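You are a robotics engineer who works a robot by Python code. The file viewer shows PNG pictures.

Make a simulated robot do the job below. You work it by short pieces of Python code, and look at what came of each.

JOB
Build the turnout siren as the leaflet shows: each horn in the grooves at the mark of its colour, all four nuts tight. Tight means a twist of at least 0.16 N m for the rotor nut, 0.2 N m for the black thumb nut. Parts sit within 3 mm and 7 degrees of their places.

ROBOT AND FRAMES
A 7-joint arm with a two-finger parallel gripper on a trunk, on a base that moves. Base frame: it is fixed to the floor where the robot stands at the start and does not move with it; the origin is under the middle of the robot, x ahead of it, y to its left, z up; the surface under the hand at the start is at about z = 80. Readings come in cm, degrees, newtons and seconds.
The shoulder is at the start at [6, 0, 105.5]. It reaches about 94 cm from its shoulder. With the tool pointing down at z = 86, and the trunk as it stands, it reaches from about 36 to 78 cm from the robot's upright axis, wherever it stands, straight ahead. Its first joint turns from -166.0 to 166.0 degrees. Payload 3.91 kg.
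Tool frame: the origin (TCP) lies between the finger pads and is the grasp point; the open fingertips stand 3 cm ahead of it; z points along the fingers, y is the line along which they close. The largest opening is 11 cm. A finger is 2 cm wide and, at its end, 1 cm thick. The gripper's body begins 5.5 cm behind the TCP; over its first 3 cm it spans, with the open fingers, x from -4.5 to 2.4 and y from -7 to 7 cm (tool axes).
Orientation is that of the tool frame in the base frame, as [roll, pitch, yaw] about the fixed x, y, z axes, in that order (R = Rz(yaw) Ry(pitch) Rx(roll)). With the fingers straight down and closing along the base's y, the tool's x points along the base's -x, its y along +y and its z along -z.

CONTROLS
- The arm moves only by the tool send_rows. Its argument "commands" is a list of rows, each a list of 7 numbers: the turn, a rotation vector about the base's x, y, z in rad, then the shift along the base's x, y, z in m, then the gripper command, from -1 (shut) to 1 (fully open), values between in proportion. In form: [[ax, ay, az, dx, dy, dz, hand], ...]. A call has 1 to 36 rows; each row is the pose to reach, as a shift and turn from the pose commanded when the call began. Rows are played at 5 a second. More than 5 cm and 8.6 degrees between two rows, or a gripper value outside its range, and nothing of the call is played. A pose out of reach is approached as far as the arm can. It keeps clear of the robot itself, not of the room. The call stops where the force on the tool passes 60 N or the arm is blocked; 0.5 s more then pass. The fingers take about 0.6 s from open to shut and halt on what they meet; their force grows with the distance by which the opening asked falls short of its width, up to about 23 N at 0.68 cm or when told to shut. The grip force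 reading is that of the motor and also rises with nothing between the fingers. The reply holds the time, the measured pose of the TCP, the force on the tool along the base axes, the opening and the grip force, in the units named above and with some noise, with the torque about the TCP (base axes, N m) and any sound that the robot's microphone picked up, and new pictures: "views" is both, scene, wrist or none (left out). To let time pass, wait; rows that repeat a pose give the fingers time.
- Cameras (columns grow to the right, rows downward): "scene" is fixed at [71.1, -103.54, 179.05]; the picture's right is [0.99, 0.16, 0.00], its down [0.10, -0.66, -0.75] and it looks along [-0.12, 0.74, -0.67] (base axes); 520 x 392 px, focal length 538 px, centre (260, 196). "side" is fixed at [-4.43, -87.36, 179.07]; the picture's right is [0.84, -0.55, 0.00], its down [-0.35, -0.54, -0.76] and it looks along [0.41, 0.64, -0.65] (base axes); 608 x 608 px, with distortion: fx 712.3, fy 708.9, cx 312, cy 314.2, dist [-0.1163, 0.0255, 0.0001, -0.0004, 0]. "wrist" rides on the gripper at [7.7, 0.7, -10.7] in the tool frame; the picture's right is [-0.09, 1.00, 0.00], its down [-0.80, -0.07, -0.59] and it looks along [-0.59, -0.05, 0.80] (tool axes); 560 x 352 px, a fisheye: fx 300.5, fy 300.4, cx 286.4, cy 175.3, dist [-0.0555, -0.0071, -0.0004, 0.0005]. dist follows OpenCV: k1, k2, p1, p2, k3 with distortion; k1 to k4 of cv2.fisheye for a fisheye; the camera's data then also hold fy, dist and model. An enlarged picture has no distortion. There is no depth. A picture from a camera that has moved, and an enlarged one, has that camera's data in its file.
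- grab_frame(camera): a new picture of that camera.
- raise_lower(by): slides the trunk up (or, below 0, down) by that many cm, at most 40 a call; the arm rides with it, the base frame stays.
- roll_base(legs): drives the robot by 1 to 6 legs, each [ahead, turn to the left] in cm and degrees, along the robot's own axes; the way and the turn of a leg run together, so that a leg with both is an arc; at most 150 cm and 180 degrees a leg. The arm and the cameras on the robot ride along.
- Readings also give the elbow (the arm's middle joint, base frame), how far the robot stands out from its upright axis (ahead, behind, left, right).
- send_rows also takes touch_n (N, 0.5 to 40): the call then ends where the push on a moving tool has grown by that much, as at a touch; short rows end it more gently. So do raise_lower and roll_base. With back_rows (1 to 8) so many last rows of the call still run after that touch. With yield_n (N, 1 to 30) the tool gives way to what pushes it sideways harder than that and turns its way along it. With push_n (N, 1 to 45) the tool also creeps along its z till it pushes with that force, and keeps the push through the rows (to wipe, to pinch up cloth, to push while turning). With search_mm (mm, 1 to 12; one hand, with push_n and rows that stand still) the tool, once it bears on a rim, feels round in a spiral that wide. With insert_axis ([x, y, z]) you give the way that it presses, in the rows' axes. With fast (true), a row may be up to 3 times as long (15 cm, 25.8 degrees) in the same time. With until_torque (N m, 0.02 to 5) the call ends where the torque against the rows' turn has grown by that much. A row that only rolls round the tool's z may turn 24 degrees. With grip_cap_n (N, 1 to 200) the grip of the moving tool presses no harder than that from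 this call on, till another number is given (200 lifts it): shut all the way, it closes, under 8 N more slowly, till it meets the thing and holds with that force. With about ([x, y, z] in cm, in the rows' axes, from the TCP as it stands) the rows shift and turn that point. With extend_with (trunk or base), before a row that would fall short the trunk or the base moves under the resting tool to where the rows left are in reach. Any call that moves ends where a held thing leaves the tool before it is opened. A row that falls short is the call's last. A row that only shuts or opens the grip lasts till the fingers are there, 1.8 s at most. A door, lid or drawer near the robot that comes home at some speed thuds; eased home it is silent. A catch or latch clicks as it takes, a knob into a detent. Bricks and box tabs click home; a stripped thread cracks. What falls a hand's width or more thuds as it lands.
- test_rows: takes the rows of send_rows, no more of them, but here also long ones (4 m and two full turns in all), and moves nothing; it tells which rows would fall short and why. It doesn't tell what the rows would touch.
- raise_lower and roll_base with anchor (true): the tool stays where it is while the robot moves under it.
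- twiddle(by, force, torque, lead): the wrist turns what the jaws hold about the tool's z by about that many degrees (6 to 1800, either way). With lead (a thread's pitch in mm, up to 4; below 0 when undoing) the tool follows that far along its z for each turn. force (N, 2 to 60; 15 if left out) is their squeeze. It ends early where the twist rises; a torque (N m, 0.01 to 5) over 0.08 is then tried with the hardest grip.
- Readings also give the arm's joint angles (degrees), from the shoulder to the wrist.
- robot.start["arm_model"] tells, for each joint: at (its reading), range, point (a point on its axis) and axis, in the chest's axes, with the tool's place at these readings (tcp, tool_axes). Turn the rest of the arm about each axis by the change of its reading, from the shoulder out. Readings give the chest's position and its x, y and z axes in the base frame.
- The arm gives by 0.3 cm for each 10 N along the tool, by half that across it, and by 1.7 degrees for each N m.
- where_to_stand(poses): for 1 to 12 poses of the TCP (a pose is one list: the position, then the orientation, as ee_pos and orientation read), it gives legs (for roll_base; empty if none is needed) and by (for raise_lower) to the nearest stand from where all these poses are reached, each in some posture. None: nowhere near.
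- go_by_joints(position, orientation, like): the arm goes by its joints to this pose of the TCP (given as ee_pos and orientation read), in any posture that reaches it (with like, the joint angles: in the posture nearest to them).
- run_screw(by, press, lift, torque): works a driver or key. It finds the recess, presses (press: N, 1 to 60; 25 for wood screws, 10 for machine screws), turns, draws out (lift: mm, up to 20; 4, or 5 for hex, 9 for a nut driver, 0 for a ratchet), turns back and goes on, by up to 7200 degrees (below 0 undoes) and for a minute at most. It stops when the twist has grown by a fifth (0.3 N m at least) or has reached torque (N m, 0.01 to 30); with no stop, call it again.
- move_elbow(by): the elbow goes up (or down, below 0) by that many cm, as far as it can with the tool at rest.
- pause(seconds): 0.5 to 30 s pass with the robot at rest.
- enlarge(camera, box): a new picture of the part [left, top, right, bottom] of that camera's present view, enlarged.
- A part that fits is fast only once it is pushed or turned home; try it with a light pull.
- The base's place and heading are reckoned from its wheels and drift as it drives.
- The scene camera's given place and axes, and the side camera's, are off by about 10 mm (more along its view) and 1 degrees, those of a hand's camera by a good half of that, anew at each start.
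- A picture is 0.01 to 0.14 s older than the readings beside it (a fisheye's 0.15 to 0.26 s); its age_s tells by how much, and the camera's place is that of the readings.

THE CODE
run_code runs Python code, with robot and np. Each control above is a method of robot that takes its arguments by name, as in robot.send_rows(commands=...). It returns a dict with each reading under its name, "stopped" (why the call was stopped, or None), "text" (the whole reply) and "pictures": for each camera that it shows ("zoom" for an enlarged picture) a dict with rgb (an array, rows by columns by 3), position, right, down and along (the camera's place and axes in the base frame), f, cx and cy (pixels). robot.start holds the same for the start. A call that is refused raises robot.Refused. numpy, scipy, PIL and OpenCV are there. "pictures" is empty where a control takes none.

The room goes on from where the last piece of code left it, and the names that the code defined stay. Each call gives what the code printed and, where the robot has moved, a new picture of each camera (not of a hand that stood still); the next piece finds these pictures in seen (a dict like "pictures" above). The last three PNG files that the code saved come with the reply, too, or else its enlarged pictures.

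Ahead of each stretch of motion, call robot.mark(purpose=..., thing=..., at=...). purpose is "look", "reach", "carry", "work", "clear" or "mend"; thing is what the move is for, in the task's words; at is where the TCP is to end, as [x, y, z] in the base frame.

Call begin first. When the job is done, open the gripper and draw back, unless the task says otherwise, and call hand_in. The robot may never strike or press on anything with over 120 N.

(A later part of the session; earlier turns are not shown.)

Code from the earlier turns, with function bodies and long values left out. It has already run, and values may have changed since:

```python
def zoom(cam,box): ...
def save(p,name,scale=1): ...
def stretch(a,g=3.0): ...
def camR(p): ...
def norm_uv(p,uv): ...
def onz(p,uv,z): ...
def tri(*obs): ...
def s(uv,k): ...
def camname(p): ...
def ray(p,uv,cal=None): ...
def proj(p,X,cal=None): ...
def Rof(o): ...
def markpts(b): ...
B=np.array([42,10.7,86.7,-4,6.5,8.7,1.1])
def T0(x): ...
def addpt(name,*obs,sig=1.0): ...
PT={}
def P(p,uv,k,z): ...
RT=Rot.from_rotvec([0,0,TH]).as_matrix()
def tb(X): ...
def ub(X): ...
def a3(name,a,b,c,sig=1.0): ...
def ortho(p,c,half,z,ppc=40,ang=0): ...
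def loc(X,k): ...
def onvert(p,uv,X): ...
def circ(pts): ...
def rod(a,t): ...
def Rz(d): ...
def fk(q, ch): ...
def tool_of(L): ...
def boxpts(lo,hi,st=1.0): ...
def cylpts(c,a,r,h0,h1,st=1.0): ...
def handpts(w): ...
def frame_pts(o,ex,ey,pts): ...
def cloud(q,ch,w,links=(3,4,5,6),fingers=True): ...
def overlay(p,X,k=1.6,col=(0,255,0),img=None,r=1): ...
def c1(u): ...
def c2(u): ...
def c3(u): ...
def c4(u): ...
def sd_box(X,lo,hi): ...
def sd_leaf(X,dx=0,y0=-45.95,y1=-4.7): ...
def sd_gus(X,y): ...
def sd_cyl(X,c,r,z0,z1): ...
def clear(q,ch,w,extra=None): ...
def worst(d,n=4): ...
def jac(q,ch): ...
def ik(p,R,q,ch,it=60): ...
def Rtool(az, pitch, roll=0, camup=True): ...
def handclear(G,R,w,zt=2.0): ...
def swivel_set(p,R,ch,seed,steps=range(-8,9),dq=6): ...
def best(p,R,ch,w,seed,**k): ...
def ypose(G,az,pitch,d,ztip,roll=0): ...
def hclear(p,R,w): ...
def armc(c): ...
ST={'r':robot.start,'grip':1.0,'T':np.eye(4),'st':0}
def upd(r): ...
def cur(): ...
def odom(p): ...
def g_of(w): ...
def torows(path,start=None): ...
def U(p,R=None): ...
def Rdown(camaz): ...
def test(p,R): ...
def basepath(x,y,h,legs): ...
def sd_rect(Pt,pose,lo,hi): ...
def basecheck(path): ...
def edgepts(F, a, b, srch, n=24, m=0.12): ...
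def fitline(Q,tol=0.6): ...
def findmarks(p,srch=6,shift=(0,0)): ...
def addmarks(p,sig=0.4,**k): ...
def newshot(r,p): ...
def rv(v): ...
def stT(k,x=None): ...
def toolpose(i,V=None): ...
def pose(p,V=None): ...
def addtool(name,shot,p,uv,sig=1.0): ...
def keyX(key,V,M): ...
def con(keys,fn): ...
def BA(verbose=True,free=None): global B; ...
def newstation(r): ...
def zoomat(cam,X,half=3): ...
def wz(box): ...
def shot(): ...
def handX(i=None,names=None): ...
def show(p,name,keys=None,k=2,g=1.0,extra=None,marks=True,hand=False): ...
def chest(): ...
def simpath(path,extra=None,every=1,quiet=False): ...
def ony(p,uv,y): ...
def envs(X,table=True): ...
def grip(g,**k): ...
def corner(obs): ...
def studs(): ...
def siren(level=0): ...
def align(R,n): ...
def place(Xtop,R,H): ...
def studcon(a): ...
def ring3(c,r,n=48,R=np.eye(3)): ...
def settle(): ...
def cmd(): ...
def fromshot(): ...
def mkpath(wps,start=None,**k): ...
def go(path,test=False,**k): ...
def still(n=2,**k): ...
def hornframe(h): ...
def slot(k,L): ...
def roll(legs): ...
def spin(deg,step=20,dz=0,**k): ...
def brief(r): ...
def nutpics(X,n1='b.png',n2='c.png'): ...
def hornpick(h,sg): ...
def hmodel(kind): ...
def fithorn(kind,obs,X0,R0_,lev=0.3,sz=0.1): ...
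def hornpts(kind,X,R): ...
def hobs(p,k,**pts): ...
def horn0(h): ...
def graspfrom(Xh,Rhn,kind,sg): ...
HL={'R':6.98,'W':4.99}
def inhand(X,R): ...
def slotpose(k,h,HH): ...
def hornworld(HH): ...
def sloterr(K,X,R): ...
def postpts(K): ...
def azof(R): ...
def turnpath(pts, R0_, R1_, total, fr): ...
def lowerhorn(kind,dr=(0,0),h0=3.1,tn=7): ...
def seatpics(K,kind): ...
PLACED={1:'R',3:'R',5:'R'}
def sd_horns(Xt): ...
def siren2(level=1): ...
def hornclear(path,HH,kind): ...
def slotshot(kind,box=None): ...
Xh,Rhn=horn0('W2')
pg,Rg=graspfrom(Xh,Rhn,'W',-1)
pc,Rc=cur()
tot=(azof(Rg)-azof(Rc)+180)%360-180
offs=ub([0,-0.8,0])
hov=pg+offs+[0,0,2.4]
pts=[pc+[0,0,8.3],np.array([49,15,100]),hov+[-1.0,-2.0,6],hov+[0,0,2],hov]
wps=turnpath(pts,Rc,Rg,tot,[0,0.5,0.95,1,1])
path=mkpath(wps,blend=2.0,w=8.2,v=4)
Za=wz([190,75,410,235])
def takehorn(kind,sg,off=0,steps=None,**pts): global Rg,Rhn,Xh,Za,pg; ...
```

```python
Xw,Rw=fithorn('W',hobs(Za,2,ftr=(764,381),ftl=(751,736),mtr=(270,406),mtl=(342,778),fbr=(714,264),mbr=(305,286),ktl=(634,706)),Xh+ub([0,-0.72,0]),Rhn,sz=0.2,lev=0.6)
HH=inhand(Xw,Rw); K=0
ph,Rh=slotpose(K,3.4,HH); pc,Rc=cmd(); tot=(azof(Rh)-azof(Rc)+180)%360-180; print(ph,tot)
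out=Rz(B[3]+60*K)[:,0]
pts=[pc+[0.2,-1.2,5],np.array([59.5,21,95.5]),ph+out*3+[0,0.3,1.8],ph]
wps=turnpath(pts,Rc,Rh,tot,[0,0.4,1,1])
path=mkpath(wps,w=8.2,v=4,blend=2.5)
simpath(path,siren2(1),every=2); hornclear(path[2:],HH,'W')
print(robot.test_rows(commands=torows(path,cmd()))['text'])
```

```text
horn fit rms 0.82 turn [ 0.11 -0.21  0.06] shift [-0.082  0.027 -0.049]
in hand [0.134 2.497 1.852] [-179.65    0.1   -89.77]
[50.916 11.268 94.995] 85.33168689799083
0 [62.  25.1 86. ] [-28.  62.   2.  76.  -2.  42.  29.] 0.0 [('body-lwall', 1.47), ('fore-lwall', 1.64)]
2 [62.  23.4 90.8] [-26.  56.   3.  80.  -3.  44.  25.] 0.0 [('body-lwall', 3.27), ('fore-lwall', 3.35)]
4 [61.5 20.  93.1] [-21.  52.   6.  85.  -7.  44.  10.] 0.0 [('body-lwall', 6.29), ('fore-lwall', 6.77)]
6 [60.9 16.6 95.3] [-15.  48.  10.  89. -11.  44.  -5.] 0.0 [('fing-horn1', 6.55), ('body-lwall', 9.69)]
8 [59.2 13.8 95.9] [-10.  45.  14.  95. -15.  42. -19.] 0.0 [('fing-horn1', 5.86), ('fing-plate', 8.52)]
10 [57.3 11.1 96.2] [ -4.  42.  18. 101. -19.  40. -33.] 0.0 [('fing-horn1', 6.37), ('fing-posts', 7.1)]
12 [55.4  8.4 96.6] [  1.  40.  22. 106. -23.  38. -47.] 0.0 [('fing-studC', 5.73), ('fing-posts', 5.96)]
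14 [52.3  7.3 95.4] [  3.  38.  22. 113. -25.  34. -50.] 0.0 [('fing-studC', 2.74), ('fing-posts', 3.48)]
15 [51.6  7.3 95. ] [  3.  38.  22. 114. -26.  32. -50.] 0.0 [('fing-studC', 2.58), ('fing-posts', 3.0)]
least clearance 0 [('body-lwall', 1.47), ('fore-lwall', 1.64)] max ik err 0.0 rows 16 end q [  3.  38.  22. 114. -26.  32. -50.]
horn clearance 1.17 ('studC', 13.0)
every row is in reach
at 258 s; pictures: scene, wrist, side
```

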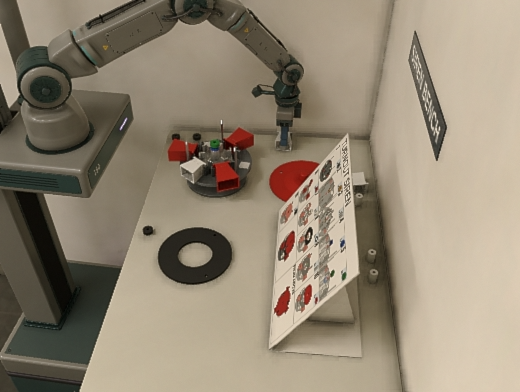

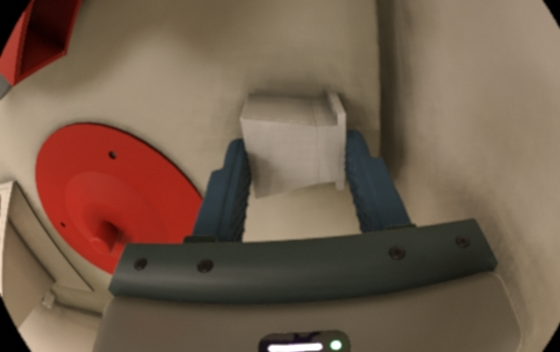

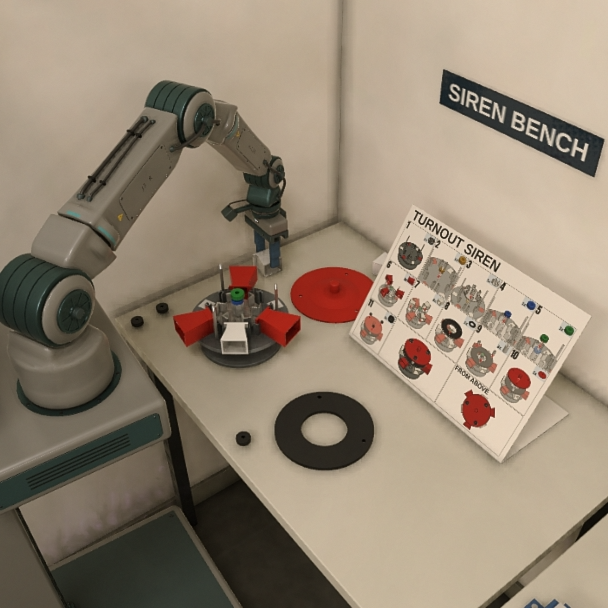

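```python
robot.mark(purpose='carry',thing='white horn',at=[float(v) for v in slotpose(K,0,HH)[0]])
r=go(path); settle(); Zm,Zc,Zd=slotshot('W')
```

```text
t 261.9 | tcp(table) [51.702  7.173 95.048] err [ 0.083 -0.15   0.053] [-0.04  0.21  0.  ] | F [0.7, -0.3, -0.3] open 4.92 22.7 | q [2.8, 38.2, 21.5, 113.9, -25.3, 32.9, -50.3] 0.9
2 corners; mean [-1.184 -0.039] sd [0.136 0.12 ]
flange foot: radial -0.028 lateral -0.137 height 3.382 turn [-0.07  0.15  0.05]
at 262 s; pictures: scene, wrist, side, a.png, b.png, c.png
```

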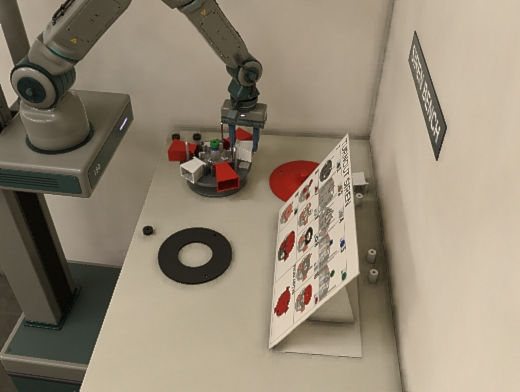

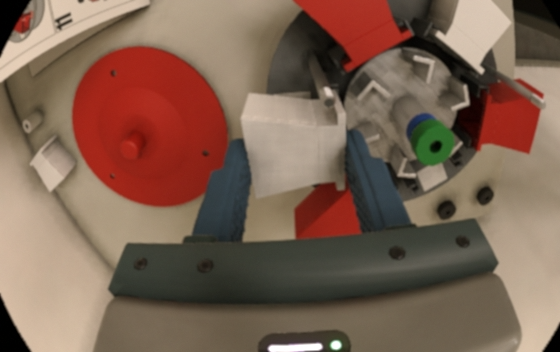

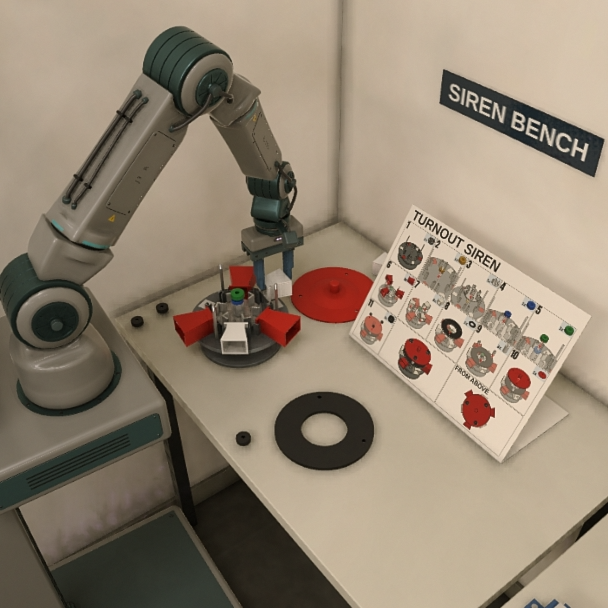

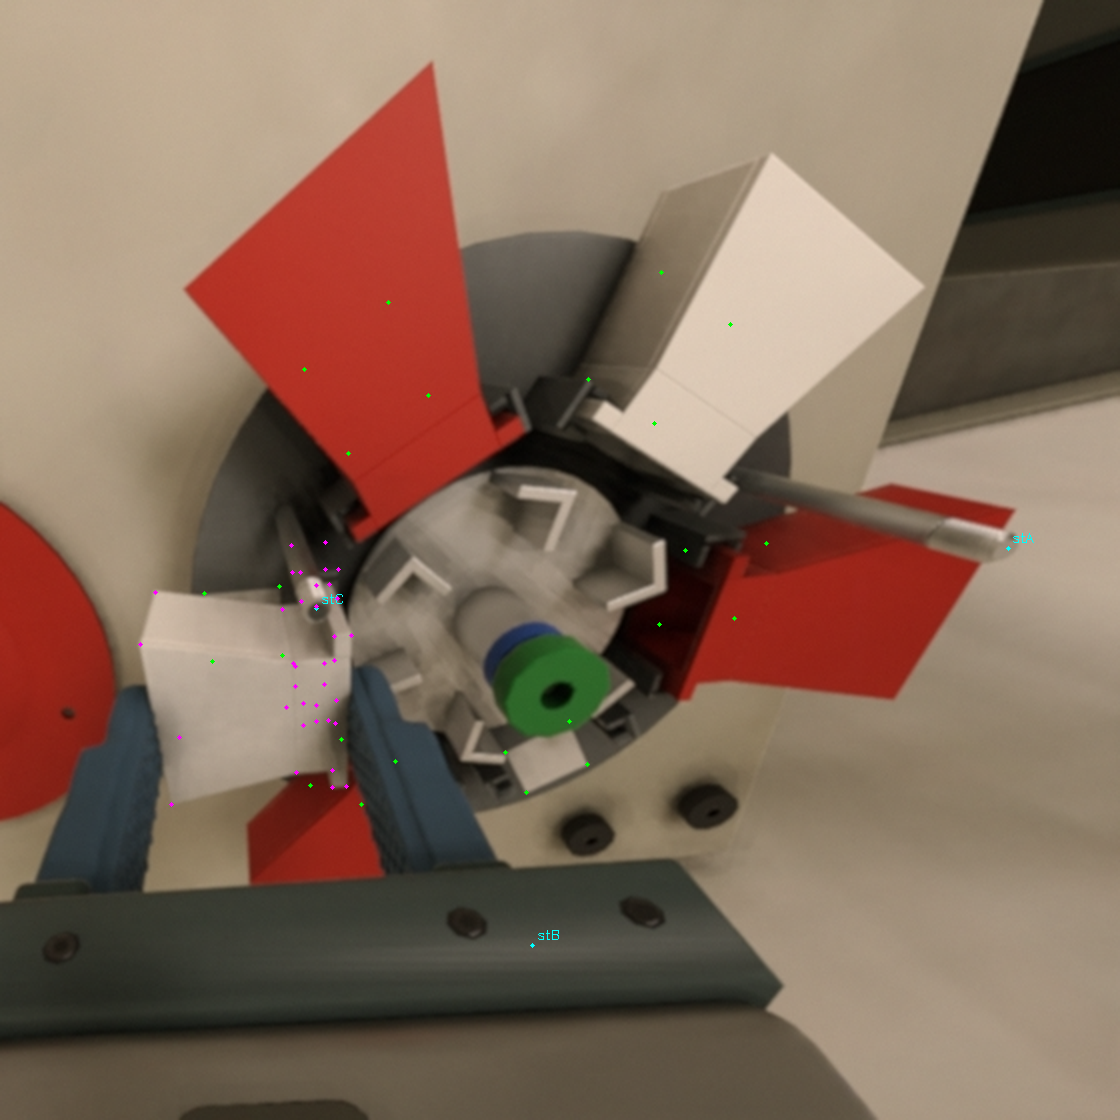

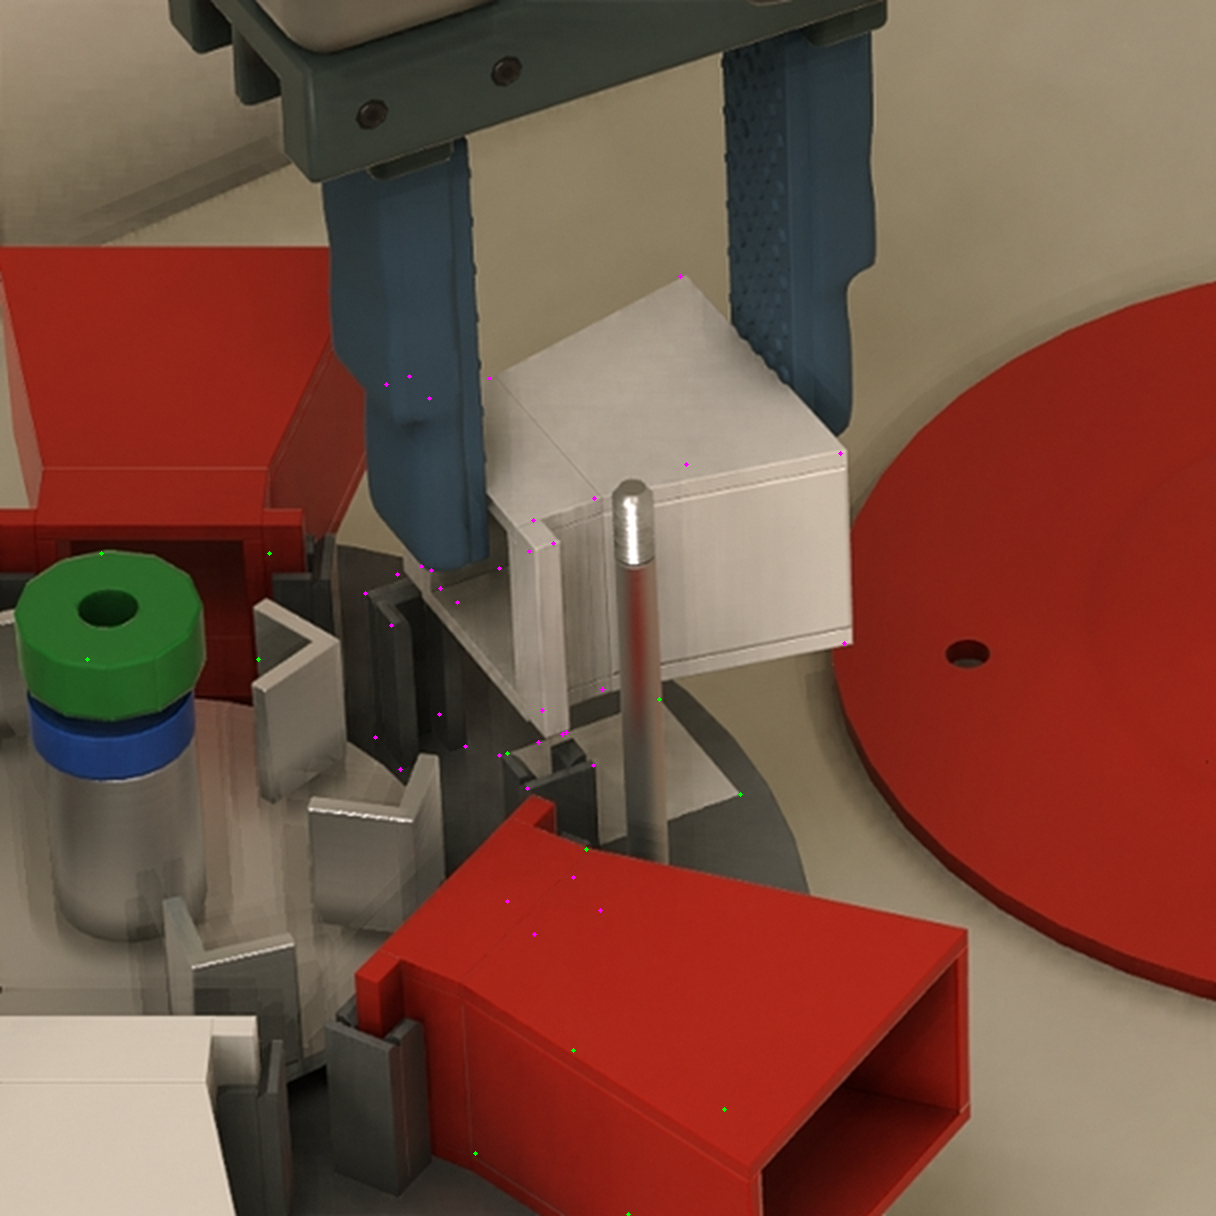

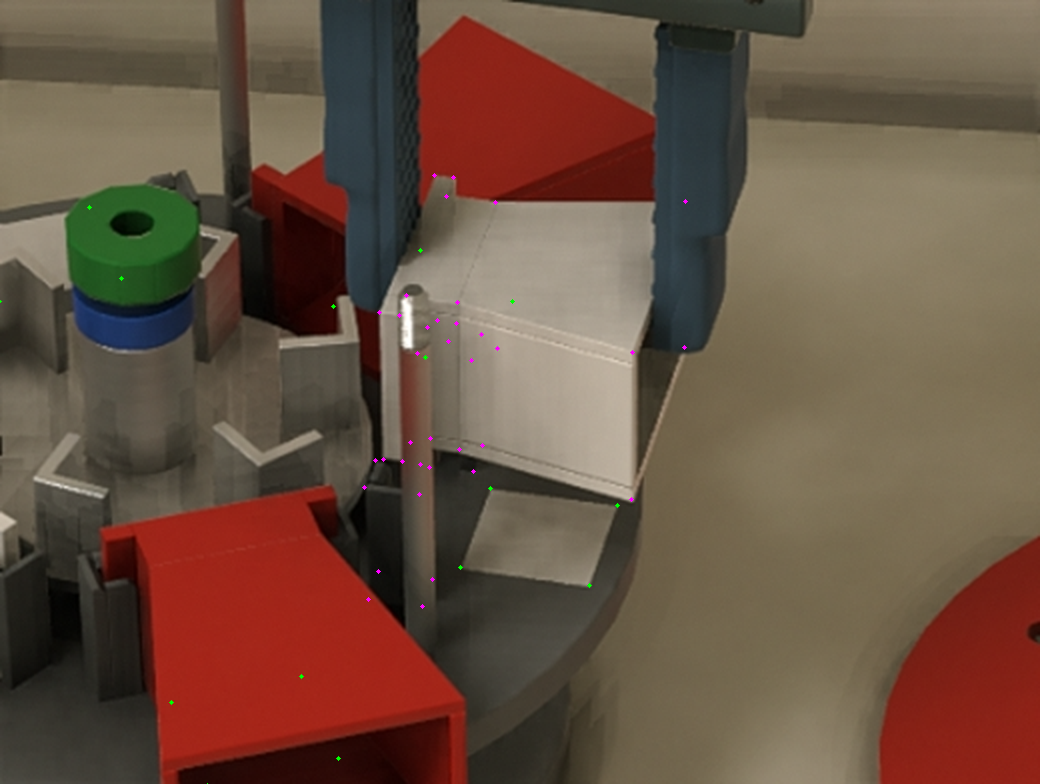

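```python
r=lowerhorn('W',dr=(-0.035,-0.02))
```

```text
t 264.7 | tcp(table) [51.846  7.417 91.509] err [0.244 0.122 0.117] [ 0.06  0.2  -0.08] | F [-0.6, -0.5, 3.1] open 4.92 22.8 | q [0.4, 42.4, 18.9, 113.4, -27.4, 29.0, -48.2] 0.9
flange foot: radial 0.134 lateral 0.079 height -0.043 turn [-0.    0.15  0.03]
at 265 s; pictures: scene, wrist, side, b.png, c.png
```

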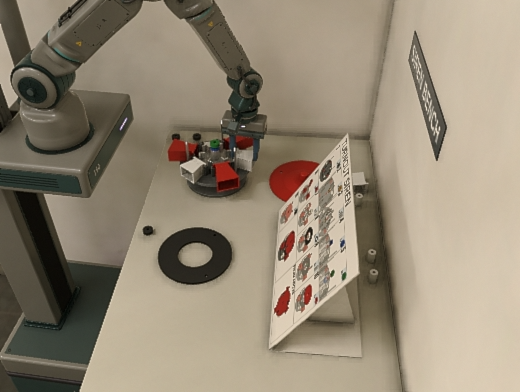

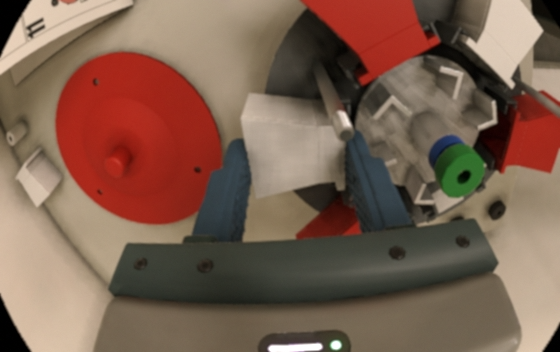

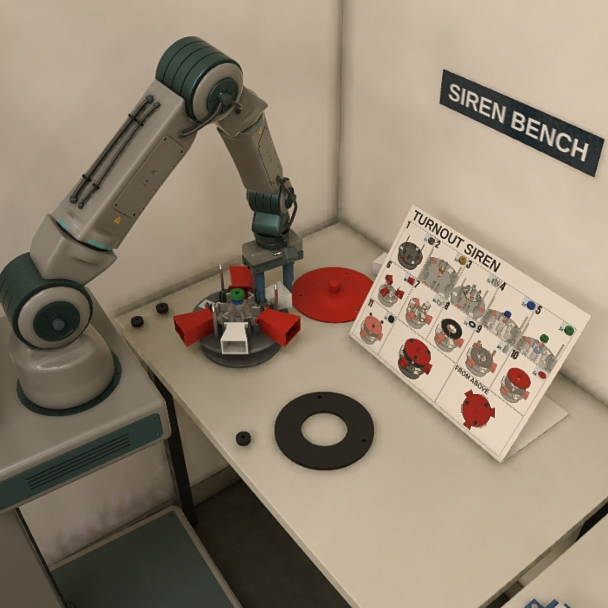

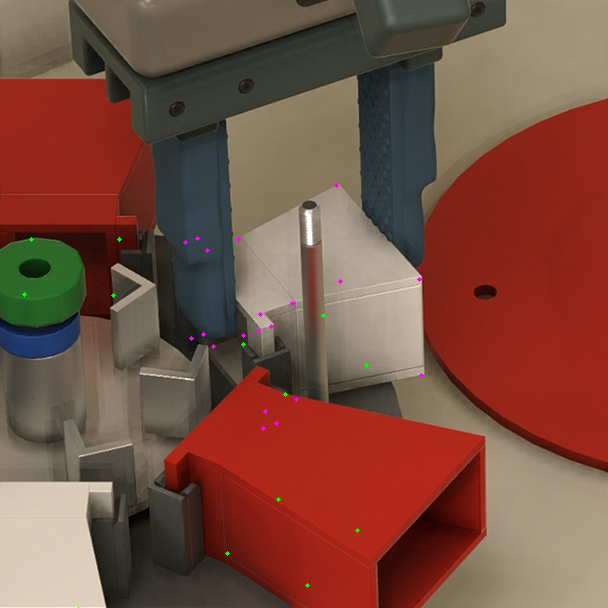

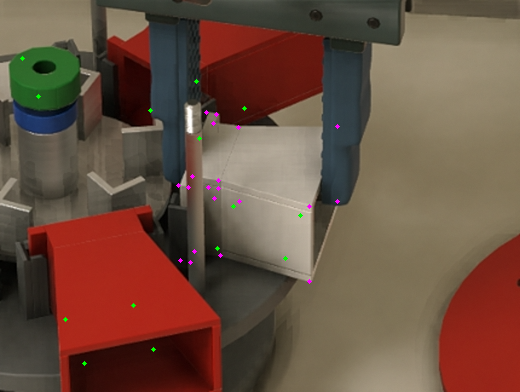

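```python
PLACED[0]='W'
Xh,Rhn=horn0('W3'); print(tb(Xh),azof(Rhn))
def tiltgrasp(Xh,Rhn,kind,sg,t,lat=0):
    az=azof(Rhn); R=Rdown(az+90*sg); Rt=R@rod([0,1,0],np.radians(-t))
    if (-Rt[:,2])@R[:,0]<0: Rt=R@rod([0,1,0],np.radians(t))   # wrist leans toward the camera side
    bar=Xh+Rhn[:,0]*HL[kind]/2+R[:,0]*lat
    return bar-Rt[:,2]*1.8,Rt
pc,Rc=cur()
for t in (12,15,18,22):
    pg,Rg=tiltgrasp(Xh,Rhn,'W',1,t)
    hov=pg+[0,0,2.4]; tot=(azof(Rg)-azof(Rc)+180)%360-180
    pts=[pc+[0,0,5],pc+[5,0.5,6],hov+[-3,0,4],hov,pg]
    wps=turnpath(pts,Rc,Rg,tot,[0,0.15,0.95,1,1])
    path=mkpath(wps,start=(pc,Rc),g0=g_of(5.9),blend=2.0,w=8.2)
    print(t,tb(pg),tot); simpath(path[2:],siren2(1),quiet=True)
    print(robot.test_rows(commands=torows(path,cmd()))['text'])
    H2=(Rg.T@(Xh-pg),Rg.T@Rhn); p2,R2=slotpose(2,0,H2)
    path2=mkpath([(np.array([60,16,100]),R2,None),(p2+[0,0,10],R2,None),(p2,R2,None)],start=(pg,Rg),g0=g_of(5))
    simpath(path+path2,siren2(1),quiet=True); 
    q,e=ik(tb(p2),RT.T@R2,ST['r']['joint angles'],chest(),200); print(q.round(0),e,worst(clear(q,chest(),5,siren2(1)),6))
```

```text
[83.53   4.697 83.55 ] 108.69691485036357
12 [82.552  7.022 85.311] -68.37662777599073
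least clearance 11 [('body-wall', 2.65), ('fing-wall', 3.54)] max ik err 0.0 rows 12 end q [-8. 87.  8. 23. -7. 58. -8.]
every row is in reach
least clearance 29 [('fing-posts', -0.22), ('fing-plate', 2.17)] max ik err 0.0 rows 30 end q [-33.  33.  -3. 138. -13.  -2.  18.]
[-32.  33.  -2. 138.  -2.  -2.   6.] 0.000272214084948082 [('fing-posts', -0.22), ('fing-plate', 2.17), ('fing-studB', 2.42), ('fing-horn1', 2.48), ('fing-horn3', 2.62), ('fing-spindle', 2.79)]
15 [82.463  7.    85.289] -68.37662777599073
least clearance 11 [('body-wall', 3.11), ('fing-wall', 3.49)] max ik err 0.0 rows 12 end q [-7. 82.  8. 34. -7. 49. -7.]
every row is in reach
least clearance 29 [('fing-posts', -0.15), ('fing-plate', 2.13)] max ik err 0.0 rows 30 end q [-36.  33.  -5. 139. -11.  -7.  16.]
[-33.  33.  -2. 139.   0.  -7.   5.] 0.00047917496192553116 [('fing-posts', -0.15), ('fing-plate', 2.13), ('fing-studB', 2.37), ('fing-horn1', 2.43), ('fing-horn3', 2.55), ('fing-spindle', 2.79)]
18 [82.375  6.977 85.262] -68.37662777599073
least clearance 0 [('fing-studC', 3.41), ('fing-horn0', 4.2)] max ik err 0.0 rows 12 end q [-7. 79.  8. 42. -6. 42. -7.]
every row is in reach
least clearance 29 [('fing-posts', -0.13), ('fing-plate', 2.1)] max ik err 0.0 rows 30 end q [-37.  33.  -6. 141.  -8. -12.  13.]
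[-33.  33.  -2. 141.   2. -12.   3.] 0.0008169300665396344 [('fing-posts', -0.13), ('fing-plate', 2.1), ('fing-studB', 2.33), ('fing-horn1', 2.38), ('fing-horn3', 2.47), ('fing-spindle', 2.79)]
22 [82.261  6.948 85.219] -68.37662777599073
least clearance 11 [('fing-wall', 3.4), ('fore-leaf', 3.8)] max ik err 0.0 rows 12 end q [-6. 76.  7. 49. -5. 34. -8.]
every row is in reach
least clearance 29 [('fing-posts', -0.14), ('fing-plate', 2.06)] max ik err 0.0 rows 30 end q [-36.  34.  -5. 144.  -2. -19.   8.]
[-32.  33.  -1. 144.   5. -19.   0.] 9.657196402789081e-06 [('fing-posts', -0.14), ('fing-plate', 2.06), ('fing-studB', 2.28), ('fing-horn1', 2.33), ('fing-horn3', 2.38), ('fing-spindle', 2.79)]
at 265 s; pictures: scene, wrist, side
```

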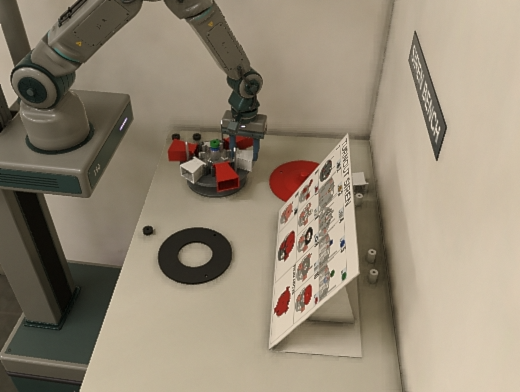

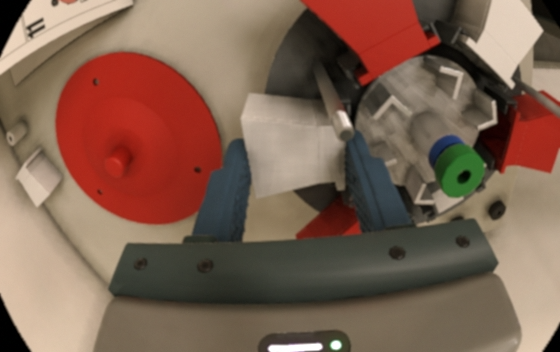

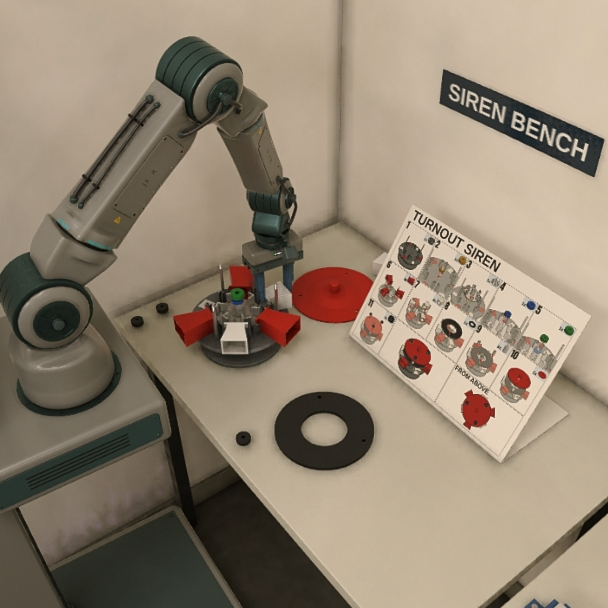

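```python
TILT=16
pg,Rg=tiltgrasp(Xh,Rhn,'W',1,TILT)
hov=pg+[0,0,2.6]; tot=(azof(Rg)-azof(Rc)+180)%360-180
pts=[pc+[0,0,4.6],pc+[5,0.7,6],hov+[-3,0,4.5],hov+[0,0,1.5],hov]
wps=turnpath(pts,Rc,Rg,tot,[0,0.12,0.95,1,1]); wps[0]=(wps[0][0],wps[0][1],g_of(5.7)); wps[2]=(wps[2][0],wps[2][1],g_of(5.9))
path=mkpath(wps,start=(pc,Rc),g0=g_of(5.7),blend=2.0,w=8.2,v=4)
simpath(path,siren2(1),every=2)
t=robot.test_rows(commands=torows(path,cmd()))['text']; print(t)
if t=='every row is in reach':
    robot.mark(purpose='clear',thing='white horn',at=[float(v) for v in pc+[0,0,4.6]])
    grip(g_of(5.7))
    robot.mark(purpose='reach',thing='white horn',at=[float(v) for v in pg])
    path=mkpath(wps,blend=2.0,w=8.2,v=4)
    r=go(path); settle()
    Za=wz([190,75,410,235]); show(Za,'a.png',keys=[],k=2,extra=hornpts('W',Xh,Rhn),marks=False)
    seatpics(0,'W')
```

```text
0 [51.8  7.4 92.3] [  1.  42.  20. 113. -27.  30. -49.] 0.0 [('fing-horn0', 0.16), ('fing-posts', 0.28)]
2 [54.   7.5 96.7] [  4.  38.  23. 109. -23.  37. -50.] 0.0 [('fing-studC', 3.39), ('fing-horn0', 3.96)]
4 [60.5  7.6 96.7] [  3.  44.  21.  97. -18.  39. -43.] 0.0 [('fing-horn0', 4.51), ('fing-posts', 7.71)]
6 [66.5  7.5 95.3] [  0.  50.  17.  86. -14.  39. -33.] 0.0 [('body-leaf', 7.24), ('fing-leaf', 8.38)]
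8 [72.6  7.4 93.9] [ -2.  57.  13.  74. -11.  40. -23.] 0.0 [('body-leaf', 5.3), ('fing-leaf', 6.88)]
10 [78.6  7.2 92.6] [ -5.  66.   9.  57.  -7.  43. -11.] 0.0 [('body-leaf', 5.21), ('fore-leaf', 6.69)]
12 [82.4  7.  88.6] [-7. 77.  8. 40. -6. 48. -7.] 0.0 [('body-wall', 3.3), ('fing-wall', 3.52)]
13 [82.4  7.  87.9] [-7. 78.  8. 39. -6. 47. -7.] 0.0 [('body-wall', 3.26), ('fing-wall', 3.48)]
least clearance 0 [('fing-horn0', 0.16), ('fing-posts', 0.28)] max ik err 0.0 rows 14 end q [-7. 78.  8. 39. -6. 47. -7.]
every row is in reach
t 265.3 None open 5.72 0.0 F [-0.2, 0.3, 0.2] [51.709  7.306 91.469] []
t 268.6 | tcp(table) [82.527  7.159 88.036] err [0.081 0.174 0.155] [ 0.18  0.07 -0.07] | F [-0.5, 1.0, 0.6] open 5.81 0.1 | q [-6.8, 78.0, 7.8, 38.5, -6.0, 47.9, -7.3] 0.9
at 269 s; pictures: scene, wrist, side, a.png, b.png, c.png
```

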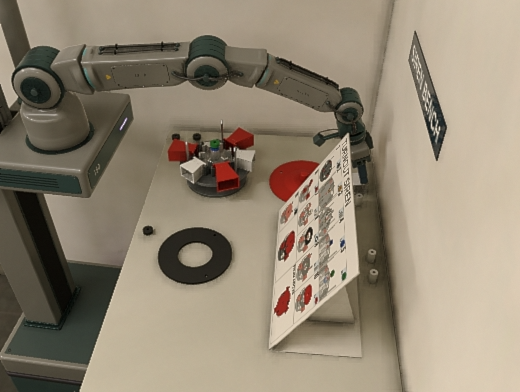

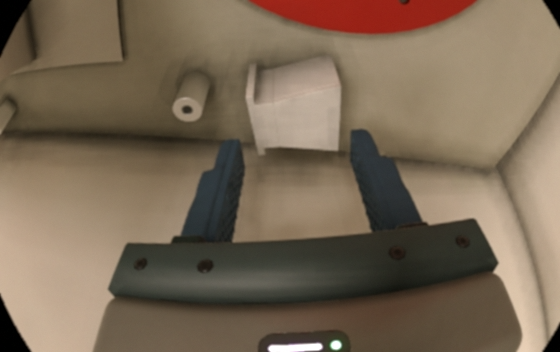

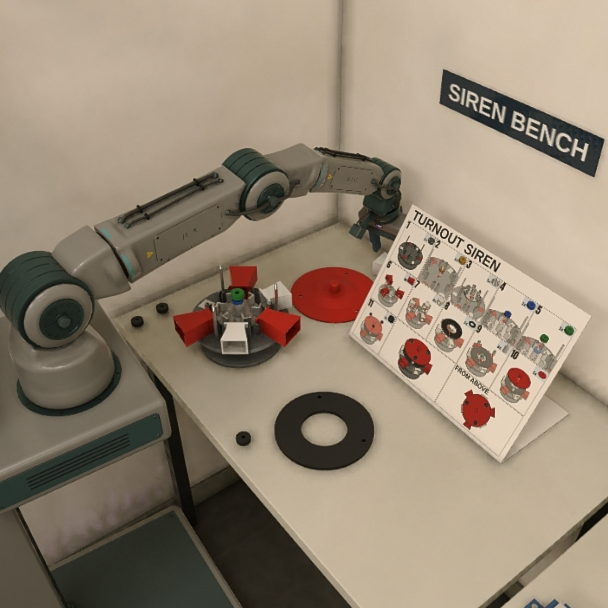

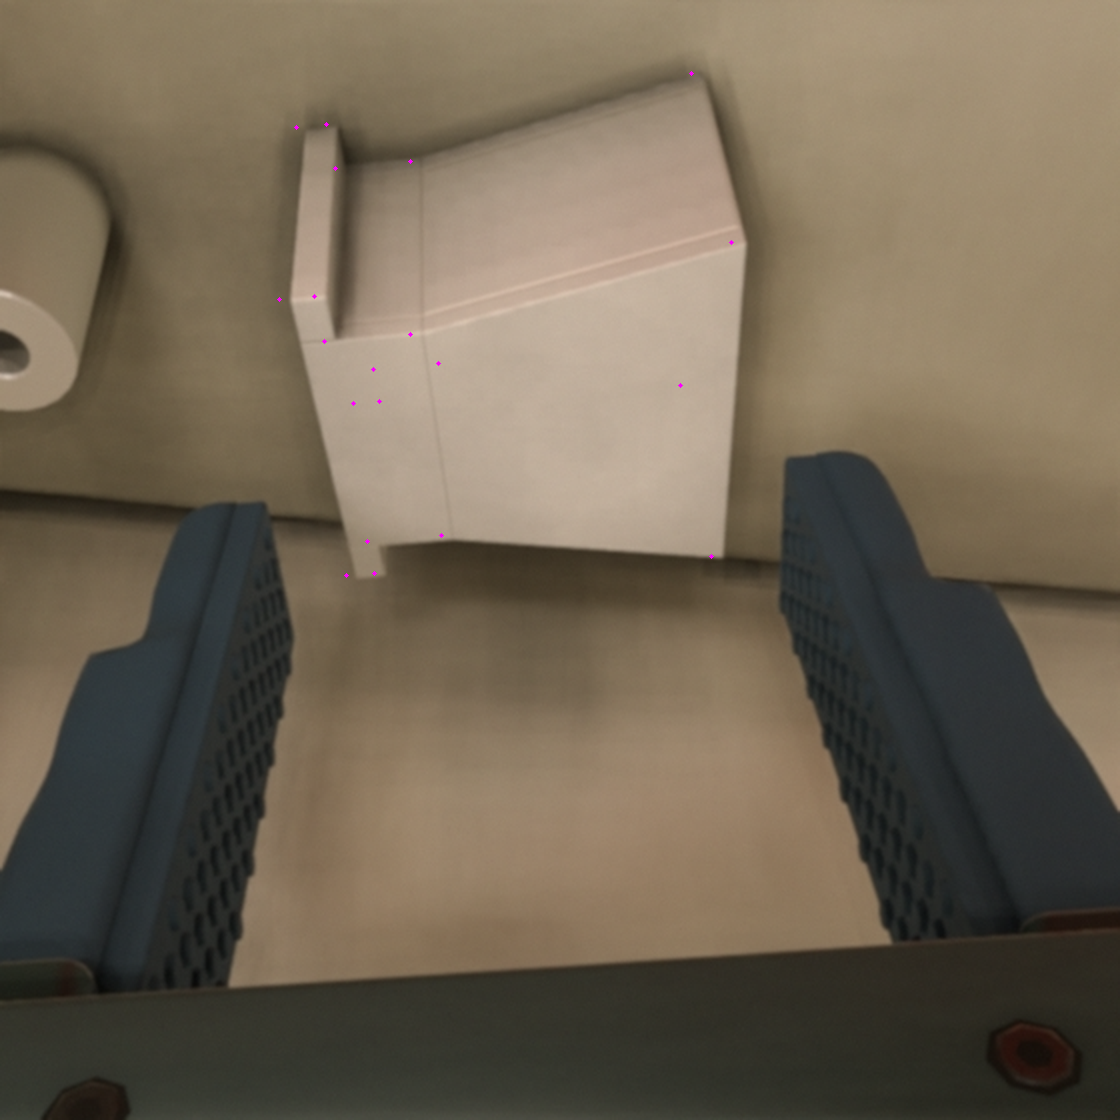

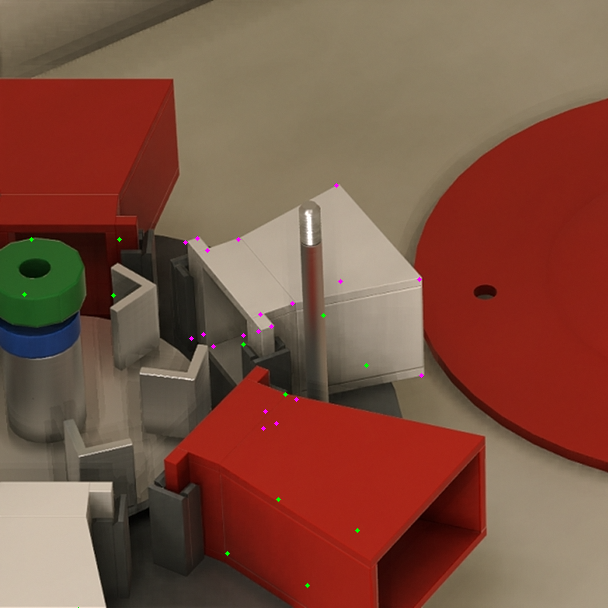

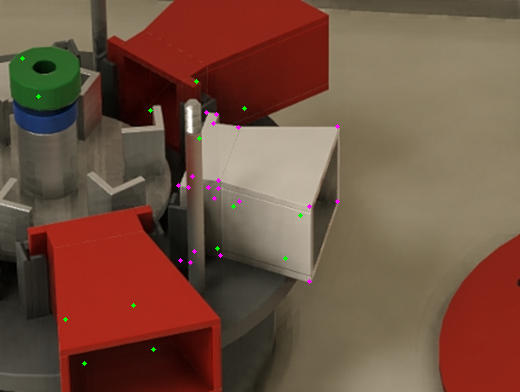

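```python
Zlane1=wz([0,0,240,200]); show(Zlane1,'b.png',keys=[k for k in PT if k.startswith('sl')],k=2,g=1.3,marks=False)
print([k for k in PT])
Xh,Rhn=fithorn('W',hobs(Za,2,ftl=(291,301),ftr=(357,578),mtl=(746,244),mtr=(723,557),fbl=(306,130),mbl=(703,77),ktr=(453,540)),Xh,Rhn)
pg,Rg=tiltgrasp(Xh,Rhn,'W',1,TILT); fromshot(); print(pg-cmd()[0])
path=mkpath([(pg+[0,0,1.7],Rg,None),(pg,Rg,None)],v=1.2,blend=0.3)
r=go(path,touch_n=8)
if not r['stopped']:
    grip(-1); shot()
    Za=wz([190,75,410,235]); show(Za,'a.png',keys=[],k=2,extra=hornpts('W',Xh,Rhn),marks=False)
```

```text
['LBR', 'LTL', 'LTR', 'blue', 'foot', 'h1', 'h2', 'nut1', 'nut2', 'nut3', 'rotor', 'spindle', 'stA', 'stB', 'stC', 'sg1', 'sg2', 'sg3', 'sg4', 'R1fb1', 'R1fi1', 'R1ft1', 'R1ft2', 'R1mb1', 'R1mt1', 'R1mt2', 'R1n1', 'R1n2', 'W1ft1', 'W1ft2', 'W1mb1', 'W1mt1', 'W1mt2', 'W1n1', 'W1n2', 'R2ft1', 'R2ft2', 'R2mt1', 'R2mt2', 'R3ft2', 'R3mt1', 'R3mt2', 'W2ft1', 'W2ft2', 'W2mt1', 'W2mt2', 'W3mt2', 'green', 'knob', 'lh1', 'lh2', 'sl3', 'lh3', 'yellow', 'sl2', 'sl1', 'gus', 'W3ft1', 'W3ft2', 'W3mt1', 'R3ft1']
horn fit rms 0.64 turn [-0.02 -0.19  0.08] shift [-0.038  0.144  0.066]
[-0.147  0.063 -2.626]
t 270.9 | tcp(table) [82.41   7.207 85.286] err [ 0.001  0.07  -0.058] [ 0.18  0.07 -0.05] | F [-0.4, -0.3, 0.1] open 5.81 0.0 | q [-7.0, 80.7, 7.7, 37.5, -6.0, 46.2, -7.4] 0.9
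t 271.8 None open 4.91 22.9 F [1.0, -0.2, 1.0] [82.421  7.226 85.326] []
at 272 s; pictures: scene, wrist, side, b.png, a.png
```

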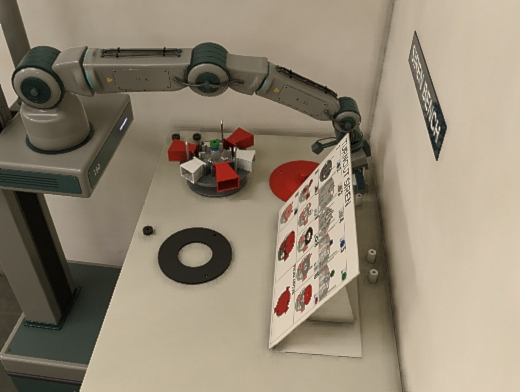

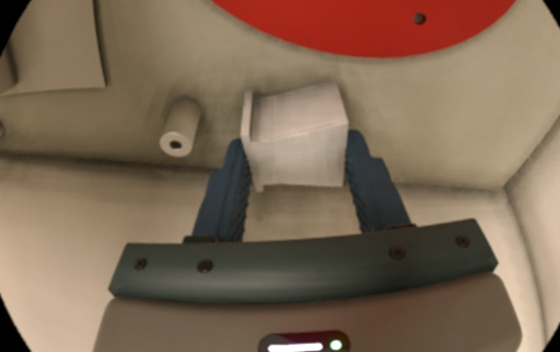

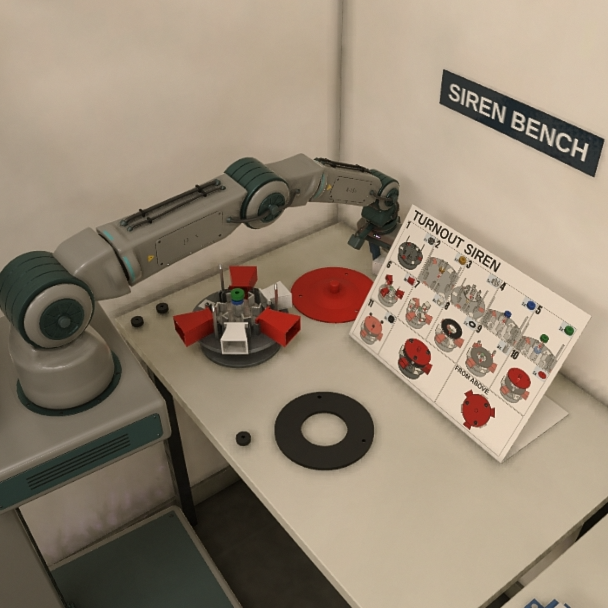

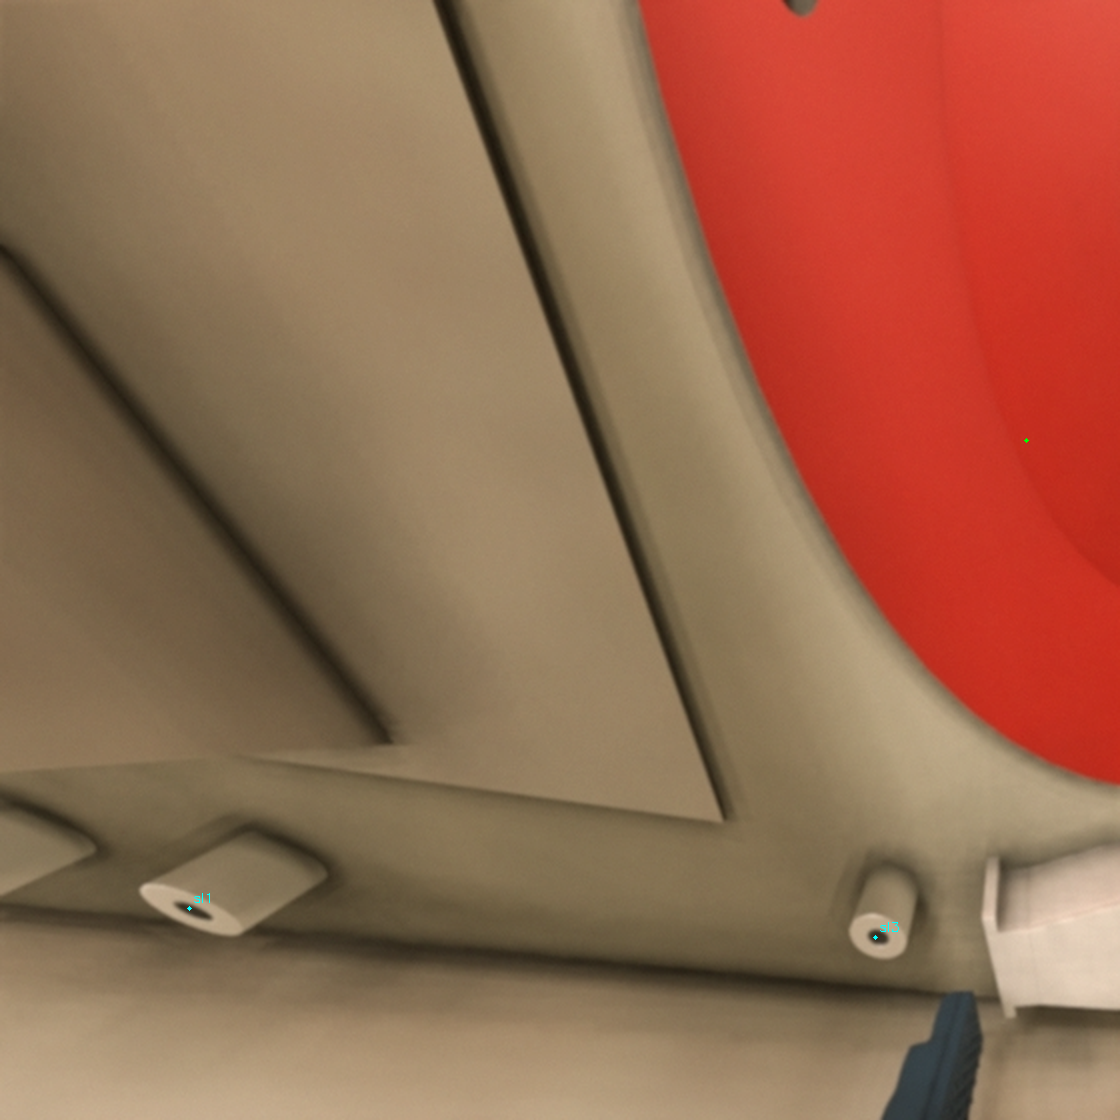

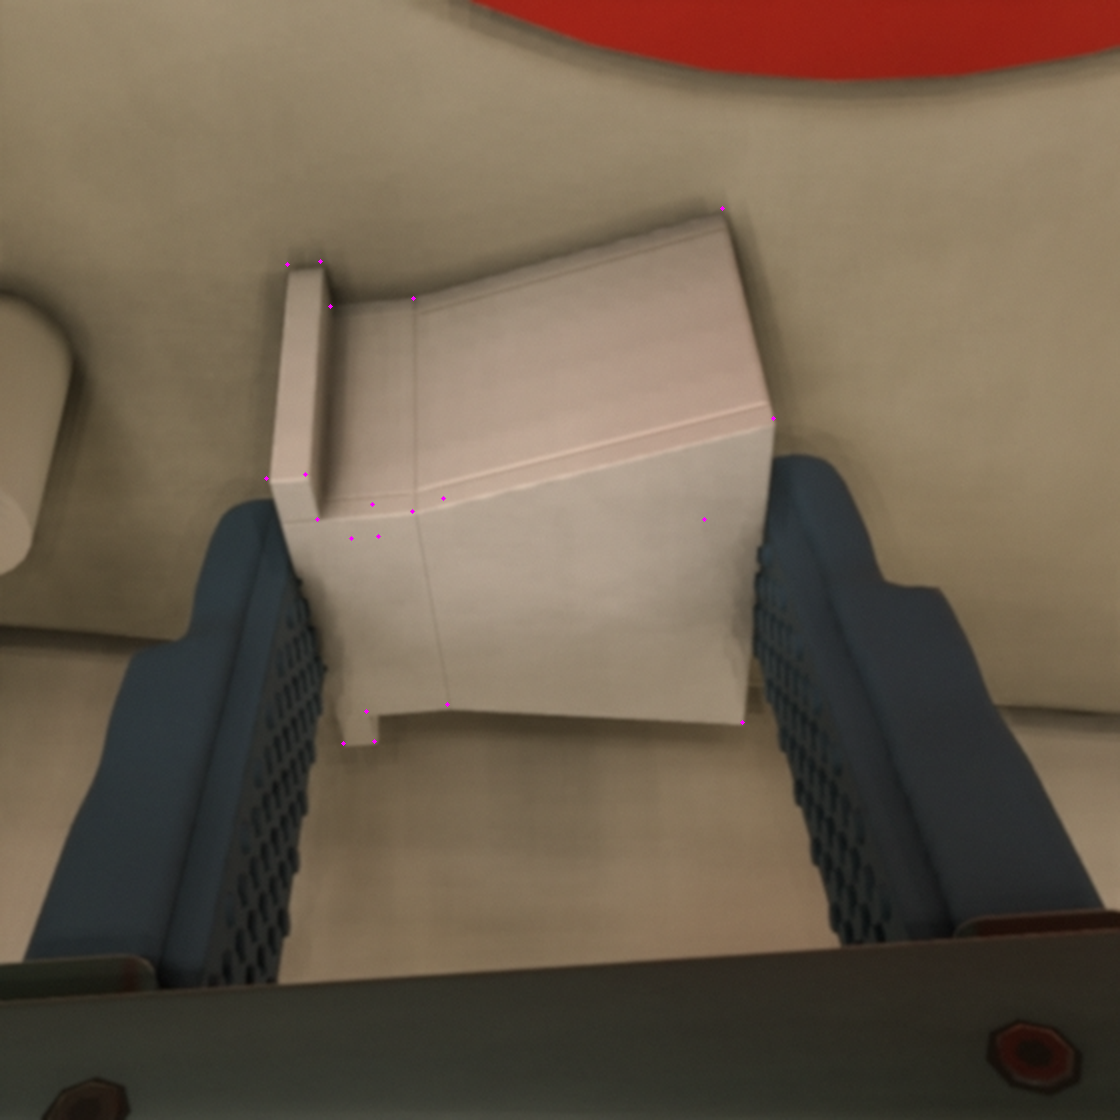

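```python
Zlane2=wz([0,0,240,200]); Zlane2r=wz([330,80,560,260])
Xw,Rw=fithorn('W',hobs(Za,2,ftl=(270,482),ftr=(345,746),mtl=(775,423),mtr=(743,725),fbl=(290,268),mbl=(724,214),ktr=(449,709)),Xh,Rhn,sz=0.2,lev=0.6)
HH=inhand(Xw,Rw); K=2
ph,Rh=slotpose(K,3.4,HH); pc,Rc=cmd(); tot=(azof(Rh)-azof(Rc)+180)%360-180; print(ph,tot)
pts=[pc+[-0.8,0.3,5],np.array([68,16,98]),np.array([50,18.2,102.3]),ph+[0,0,7.4],ph]
wps=turnpath(pts,Rc,Rh,tot,[0,0.4,0.9,1,1])
path=mkpath(wps,w=8.2,v=4.2,blend=2.5)
simpath(path,siren2(1),every=2); hornclear(path[2:],HH,'W')
print(robot.test_rows(commands=torows(path,cmd()))['text'])
```

```text
horn fit rms 0.3 turn [ 0.02 -0.1  -0.1 ] shift [0.043 0.038 0.012]
in hand [-0.05  -2.494  1.756] [-164.19   -0.19   90.11]
[38.696 18.509 94.828] 8.259131890224097
0 [82.3  7.2 86.1] [-7. 79.  7. 39. -6. 46. -7.] 0.0 [('body-wall', 3.41), ('fing-wall', 4.36)]
2 [80.   7.9 91.4] [-7. 68.  7. 53. -6. 43. -6.] 0.0 [('body-wall', 5.71), ('body-leaf', 6.43)]
4 [73.4  9.6 95.4] [-8. 54.  7. 76. -6. 34. -4.] 0.0 [('body-leaf', 7.77), ('j7-leaf', 11.41)]
6 [66.5 11.2 98.6] [-9. 43.  8. 93. -7. 28. -2.] 0.0 [('body-leaf', 12.05), ('fing-horn0', 13.26)]
8 [ 58.9  12.8 100.4] [-12.  34.   8. 108.  -7.  23.  -0.] 0.0 [('fing-horn0', 9.23), ('fing-horn1', 9.41)]
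10 [ 51.4  14.3 102.2] [-16.  24.   8. 121.  -7.  19.   3.] 0.0 [('fing-studB', 7.37), ('fing-horn1', 9.29)]
12 [ 43.6  15.1 102.3] [-23.  17.   5. 134.  -8.  13.   9.] 0.0 [('fing-studB', 4.41), ('fing-spindle', 7.75)]
14 [40.  15.5 98. ] [-32.  21.  -1. 140. -12.   3.  16.] 0.0 [('fing-studB', 2.35), ('fing-posts', 5.8)]
16 [40.  15.5 94.8] [-34.  27.  -4. 141. -12.  -3.  17.] 0.0 [('fing-studB', 2.29), ('fing-posts', 2.68)]
least clearance 16 [('fing-studB', 2.29), ('fing-posts', 2.68)] max ik err 0.0 rows 17 end q [-34.  27.  -4. 141. -12.  -3.  17.]
horn clearance 1.1 ('studB', 11.7)
every row is in reach
at 272 s; pictures: scene, wrist, side, 408_zoom.png, 409_zoom.png
```

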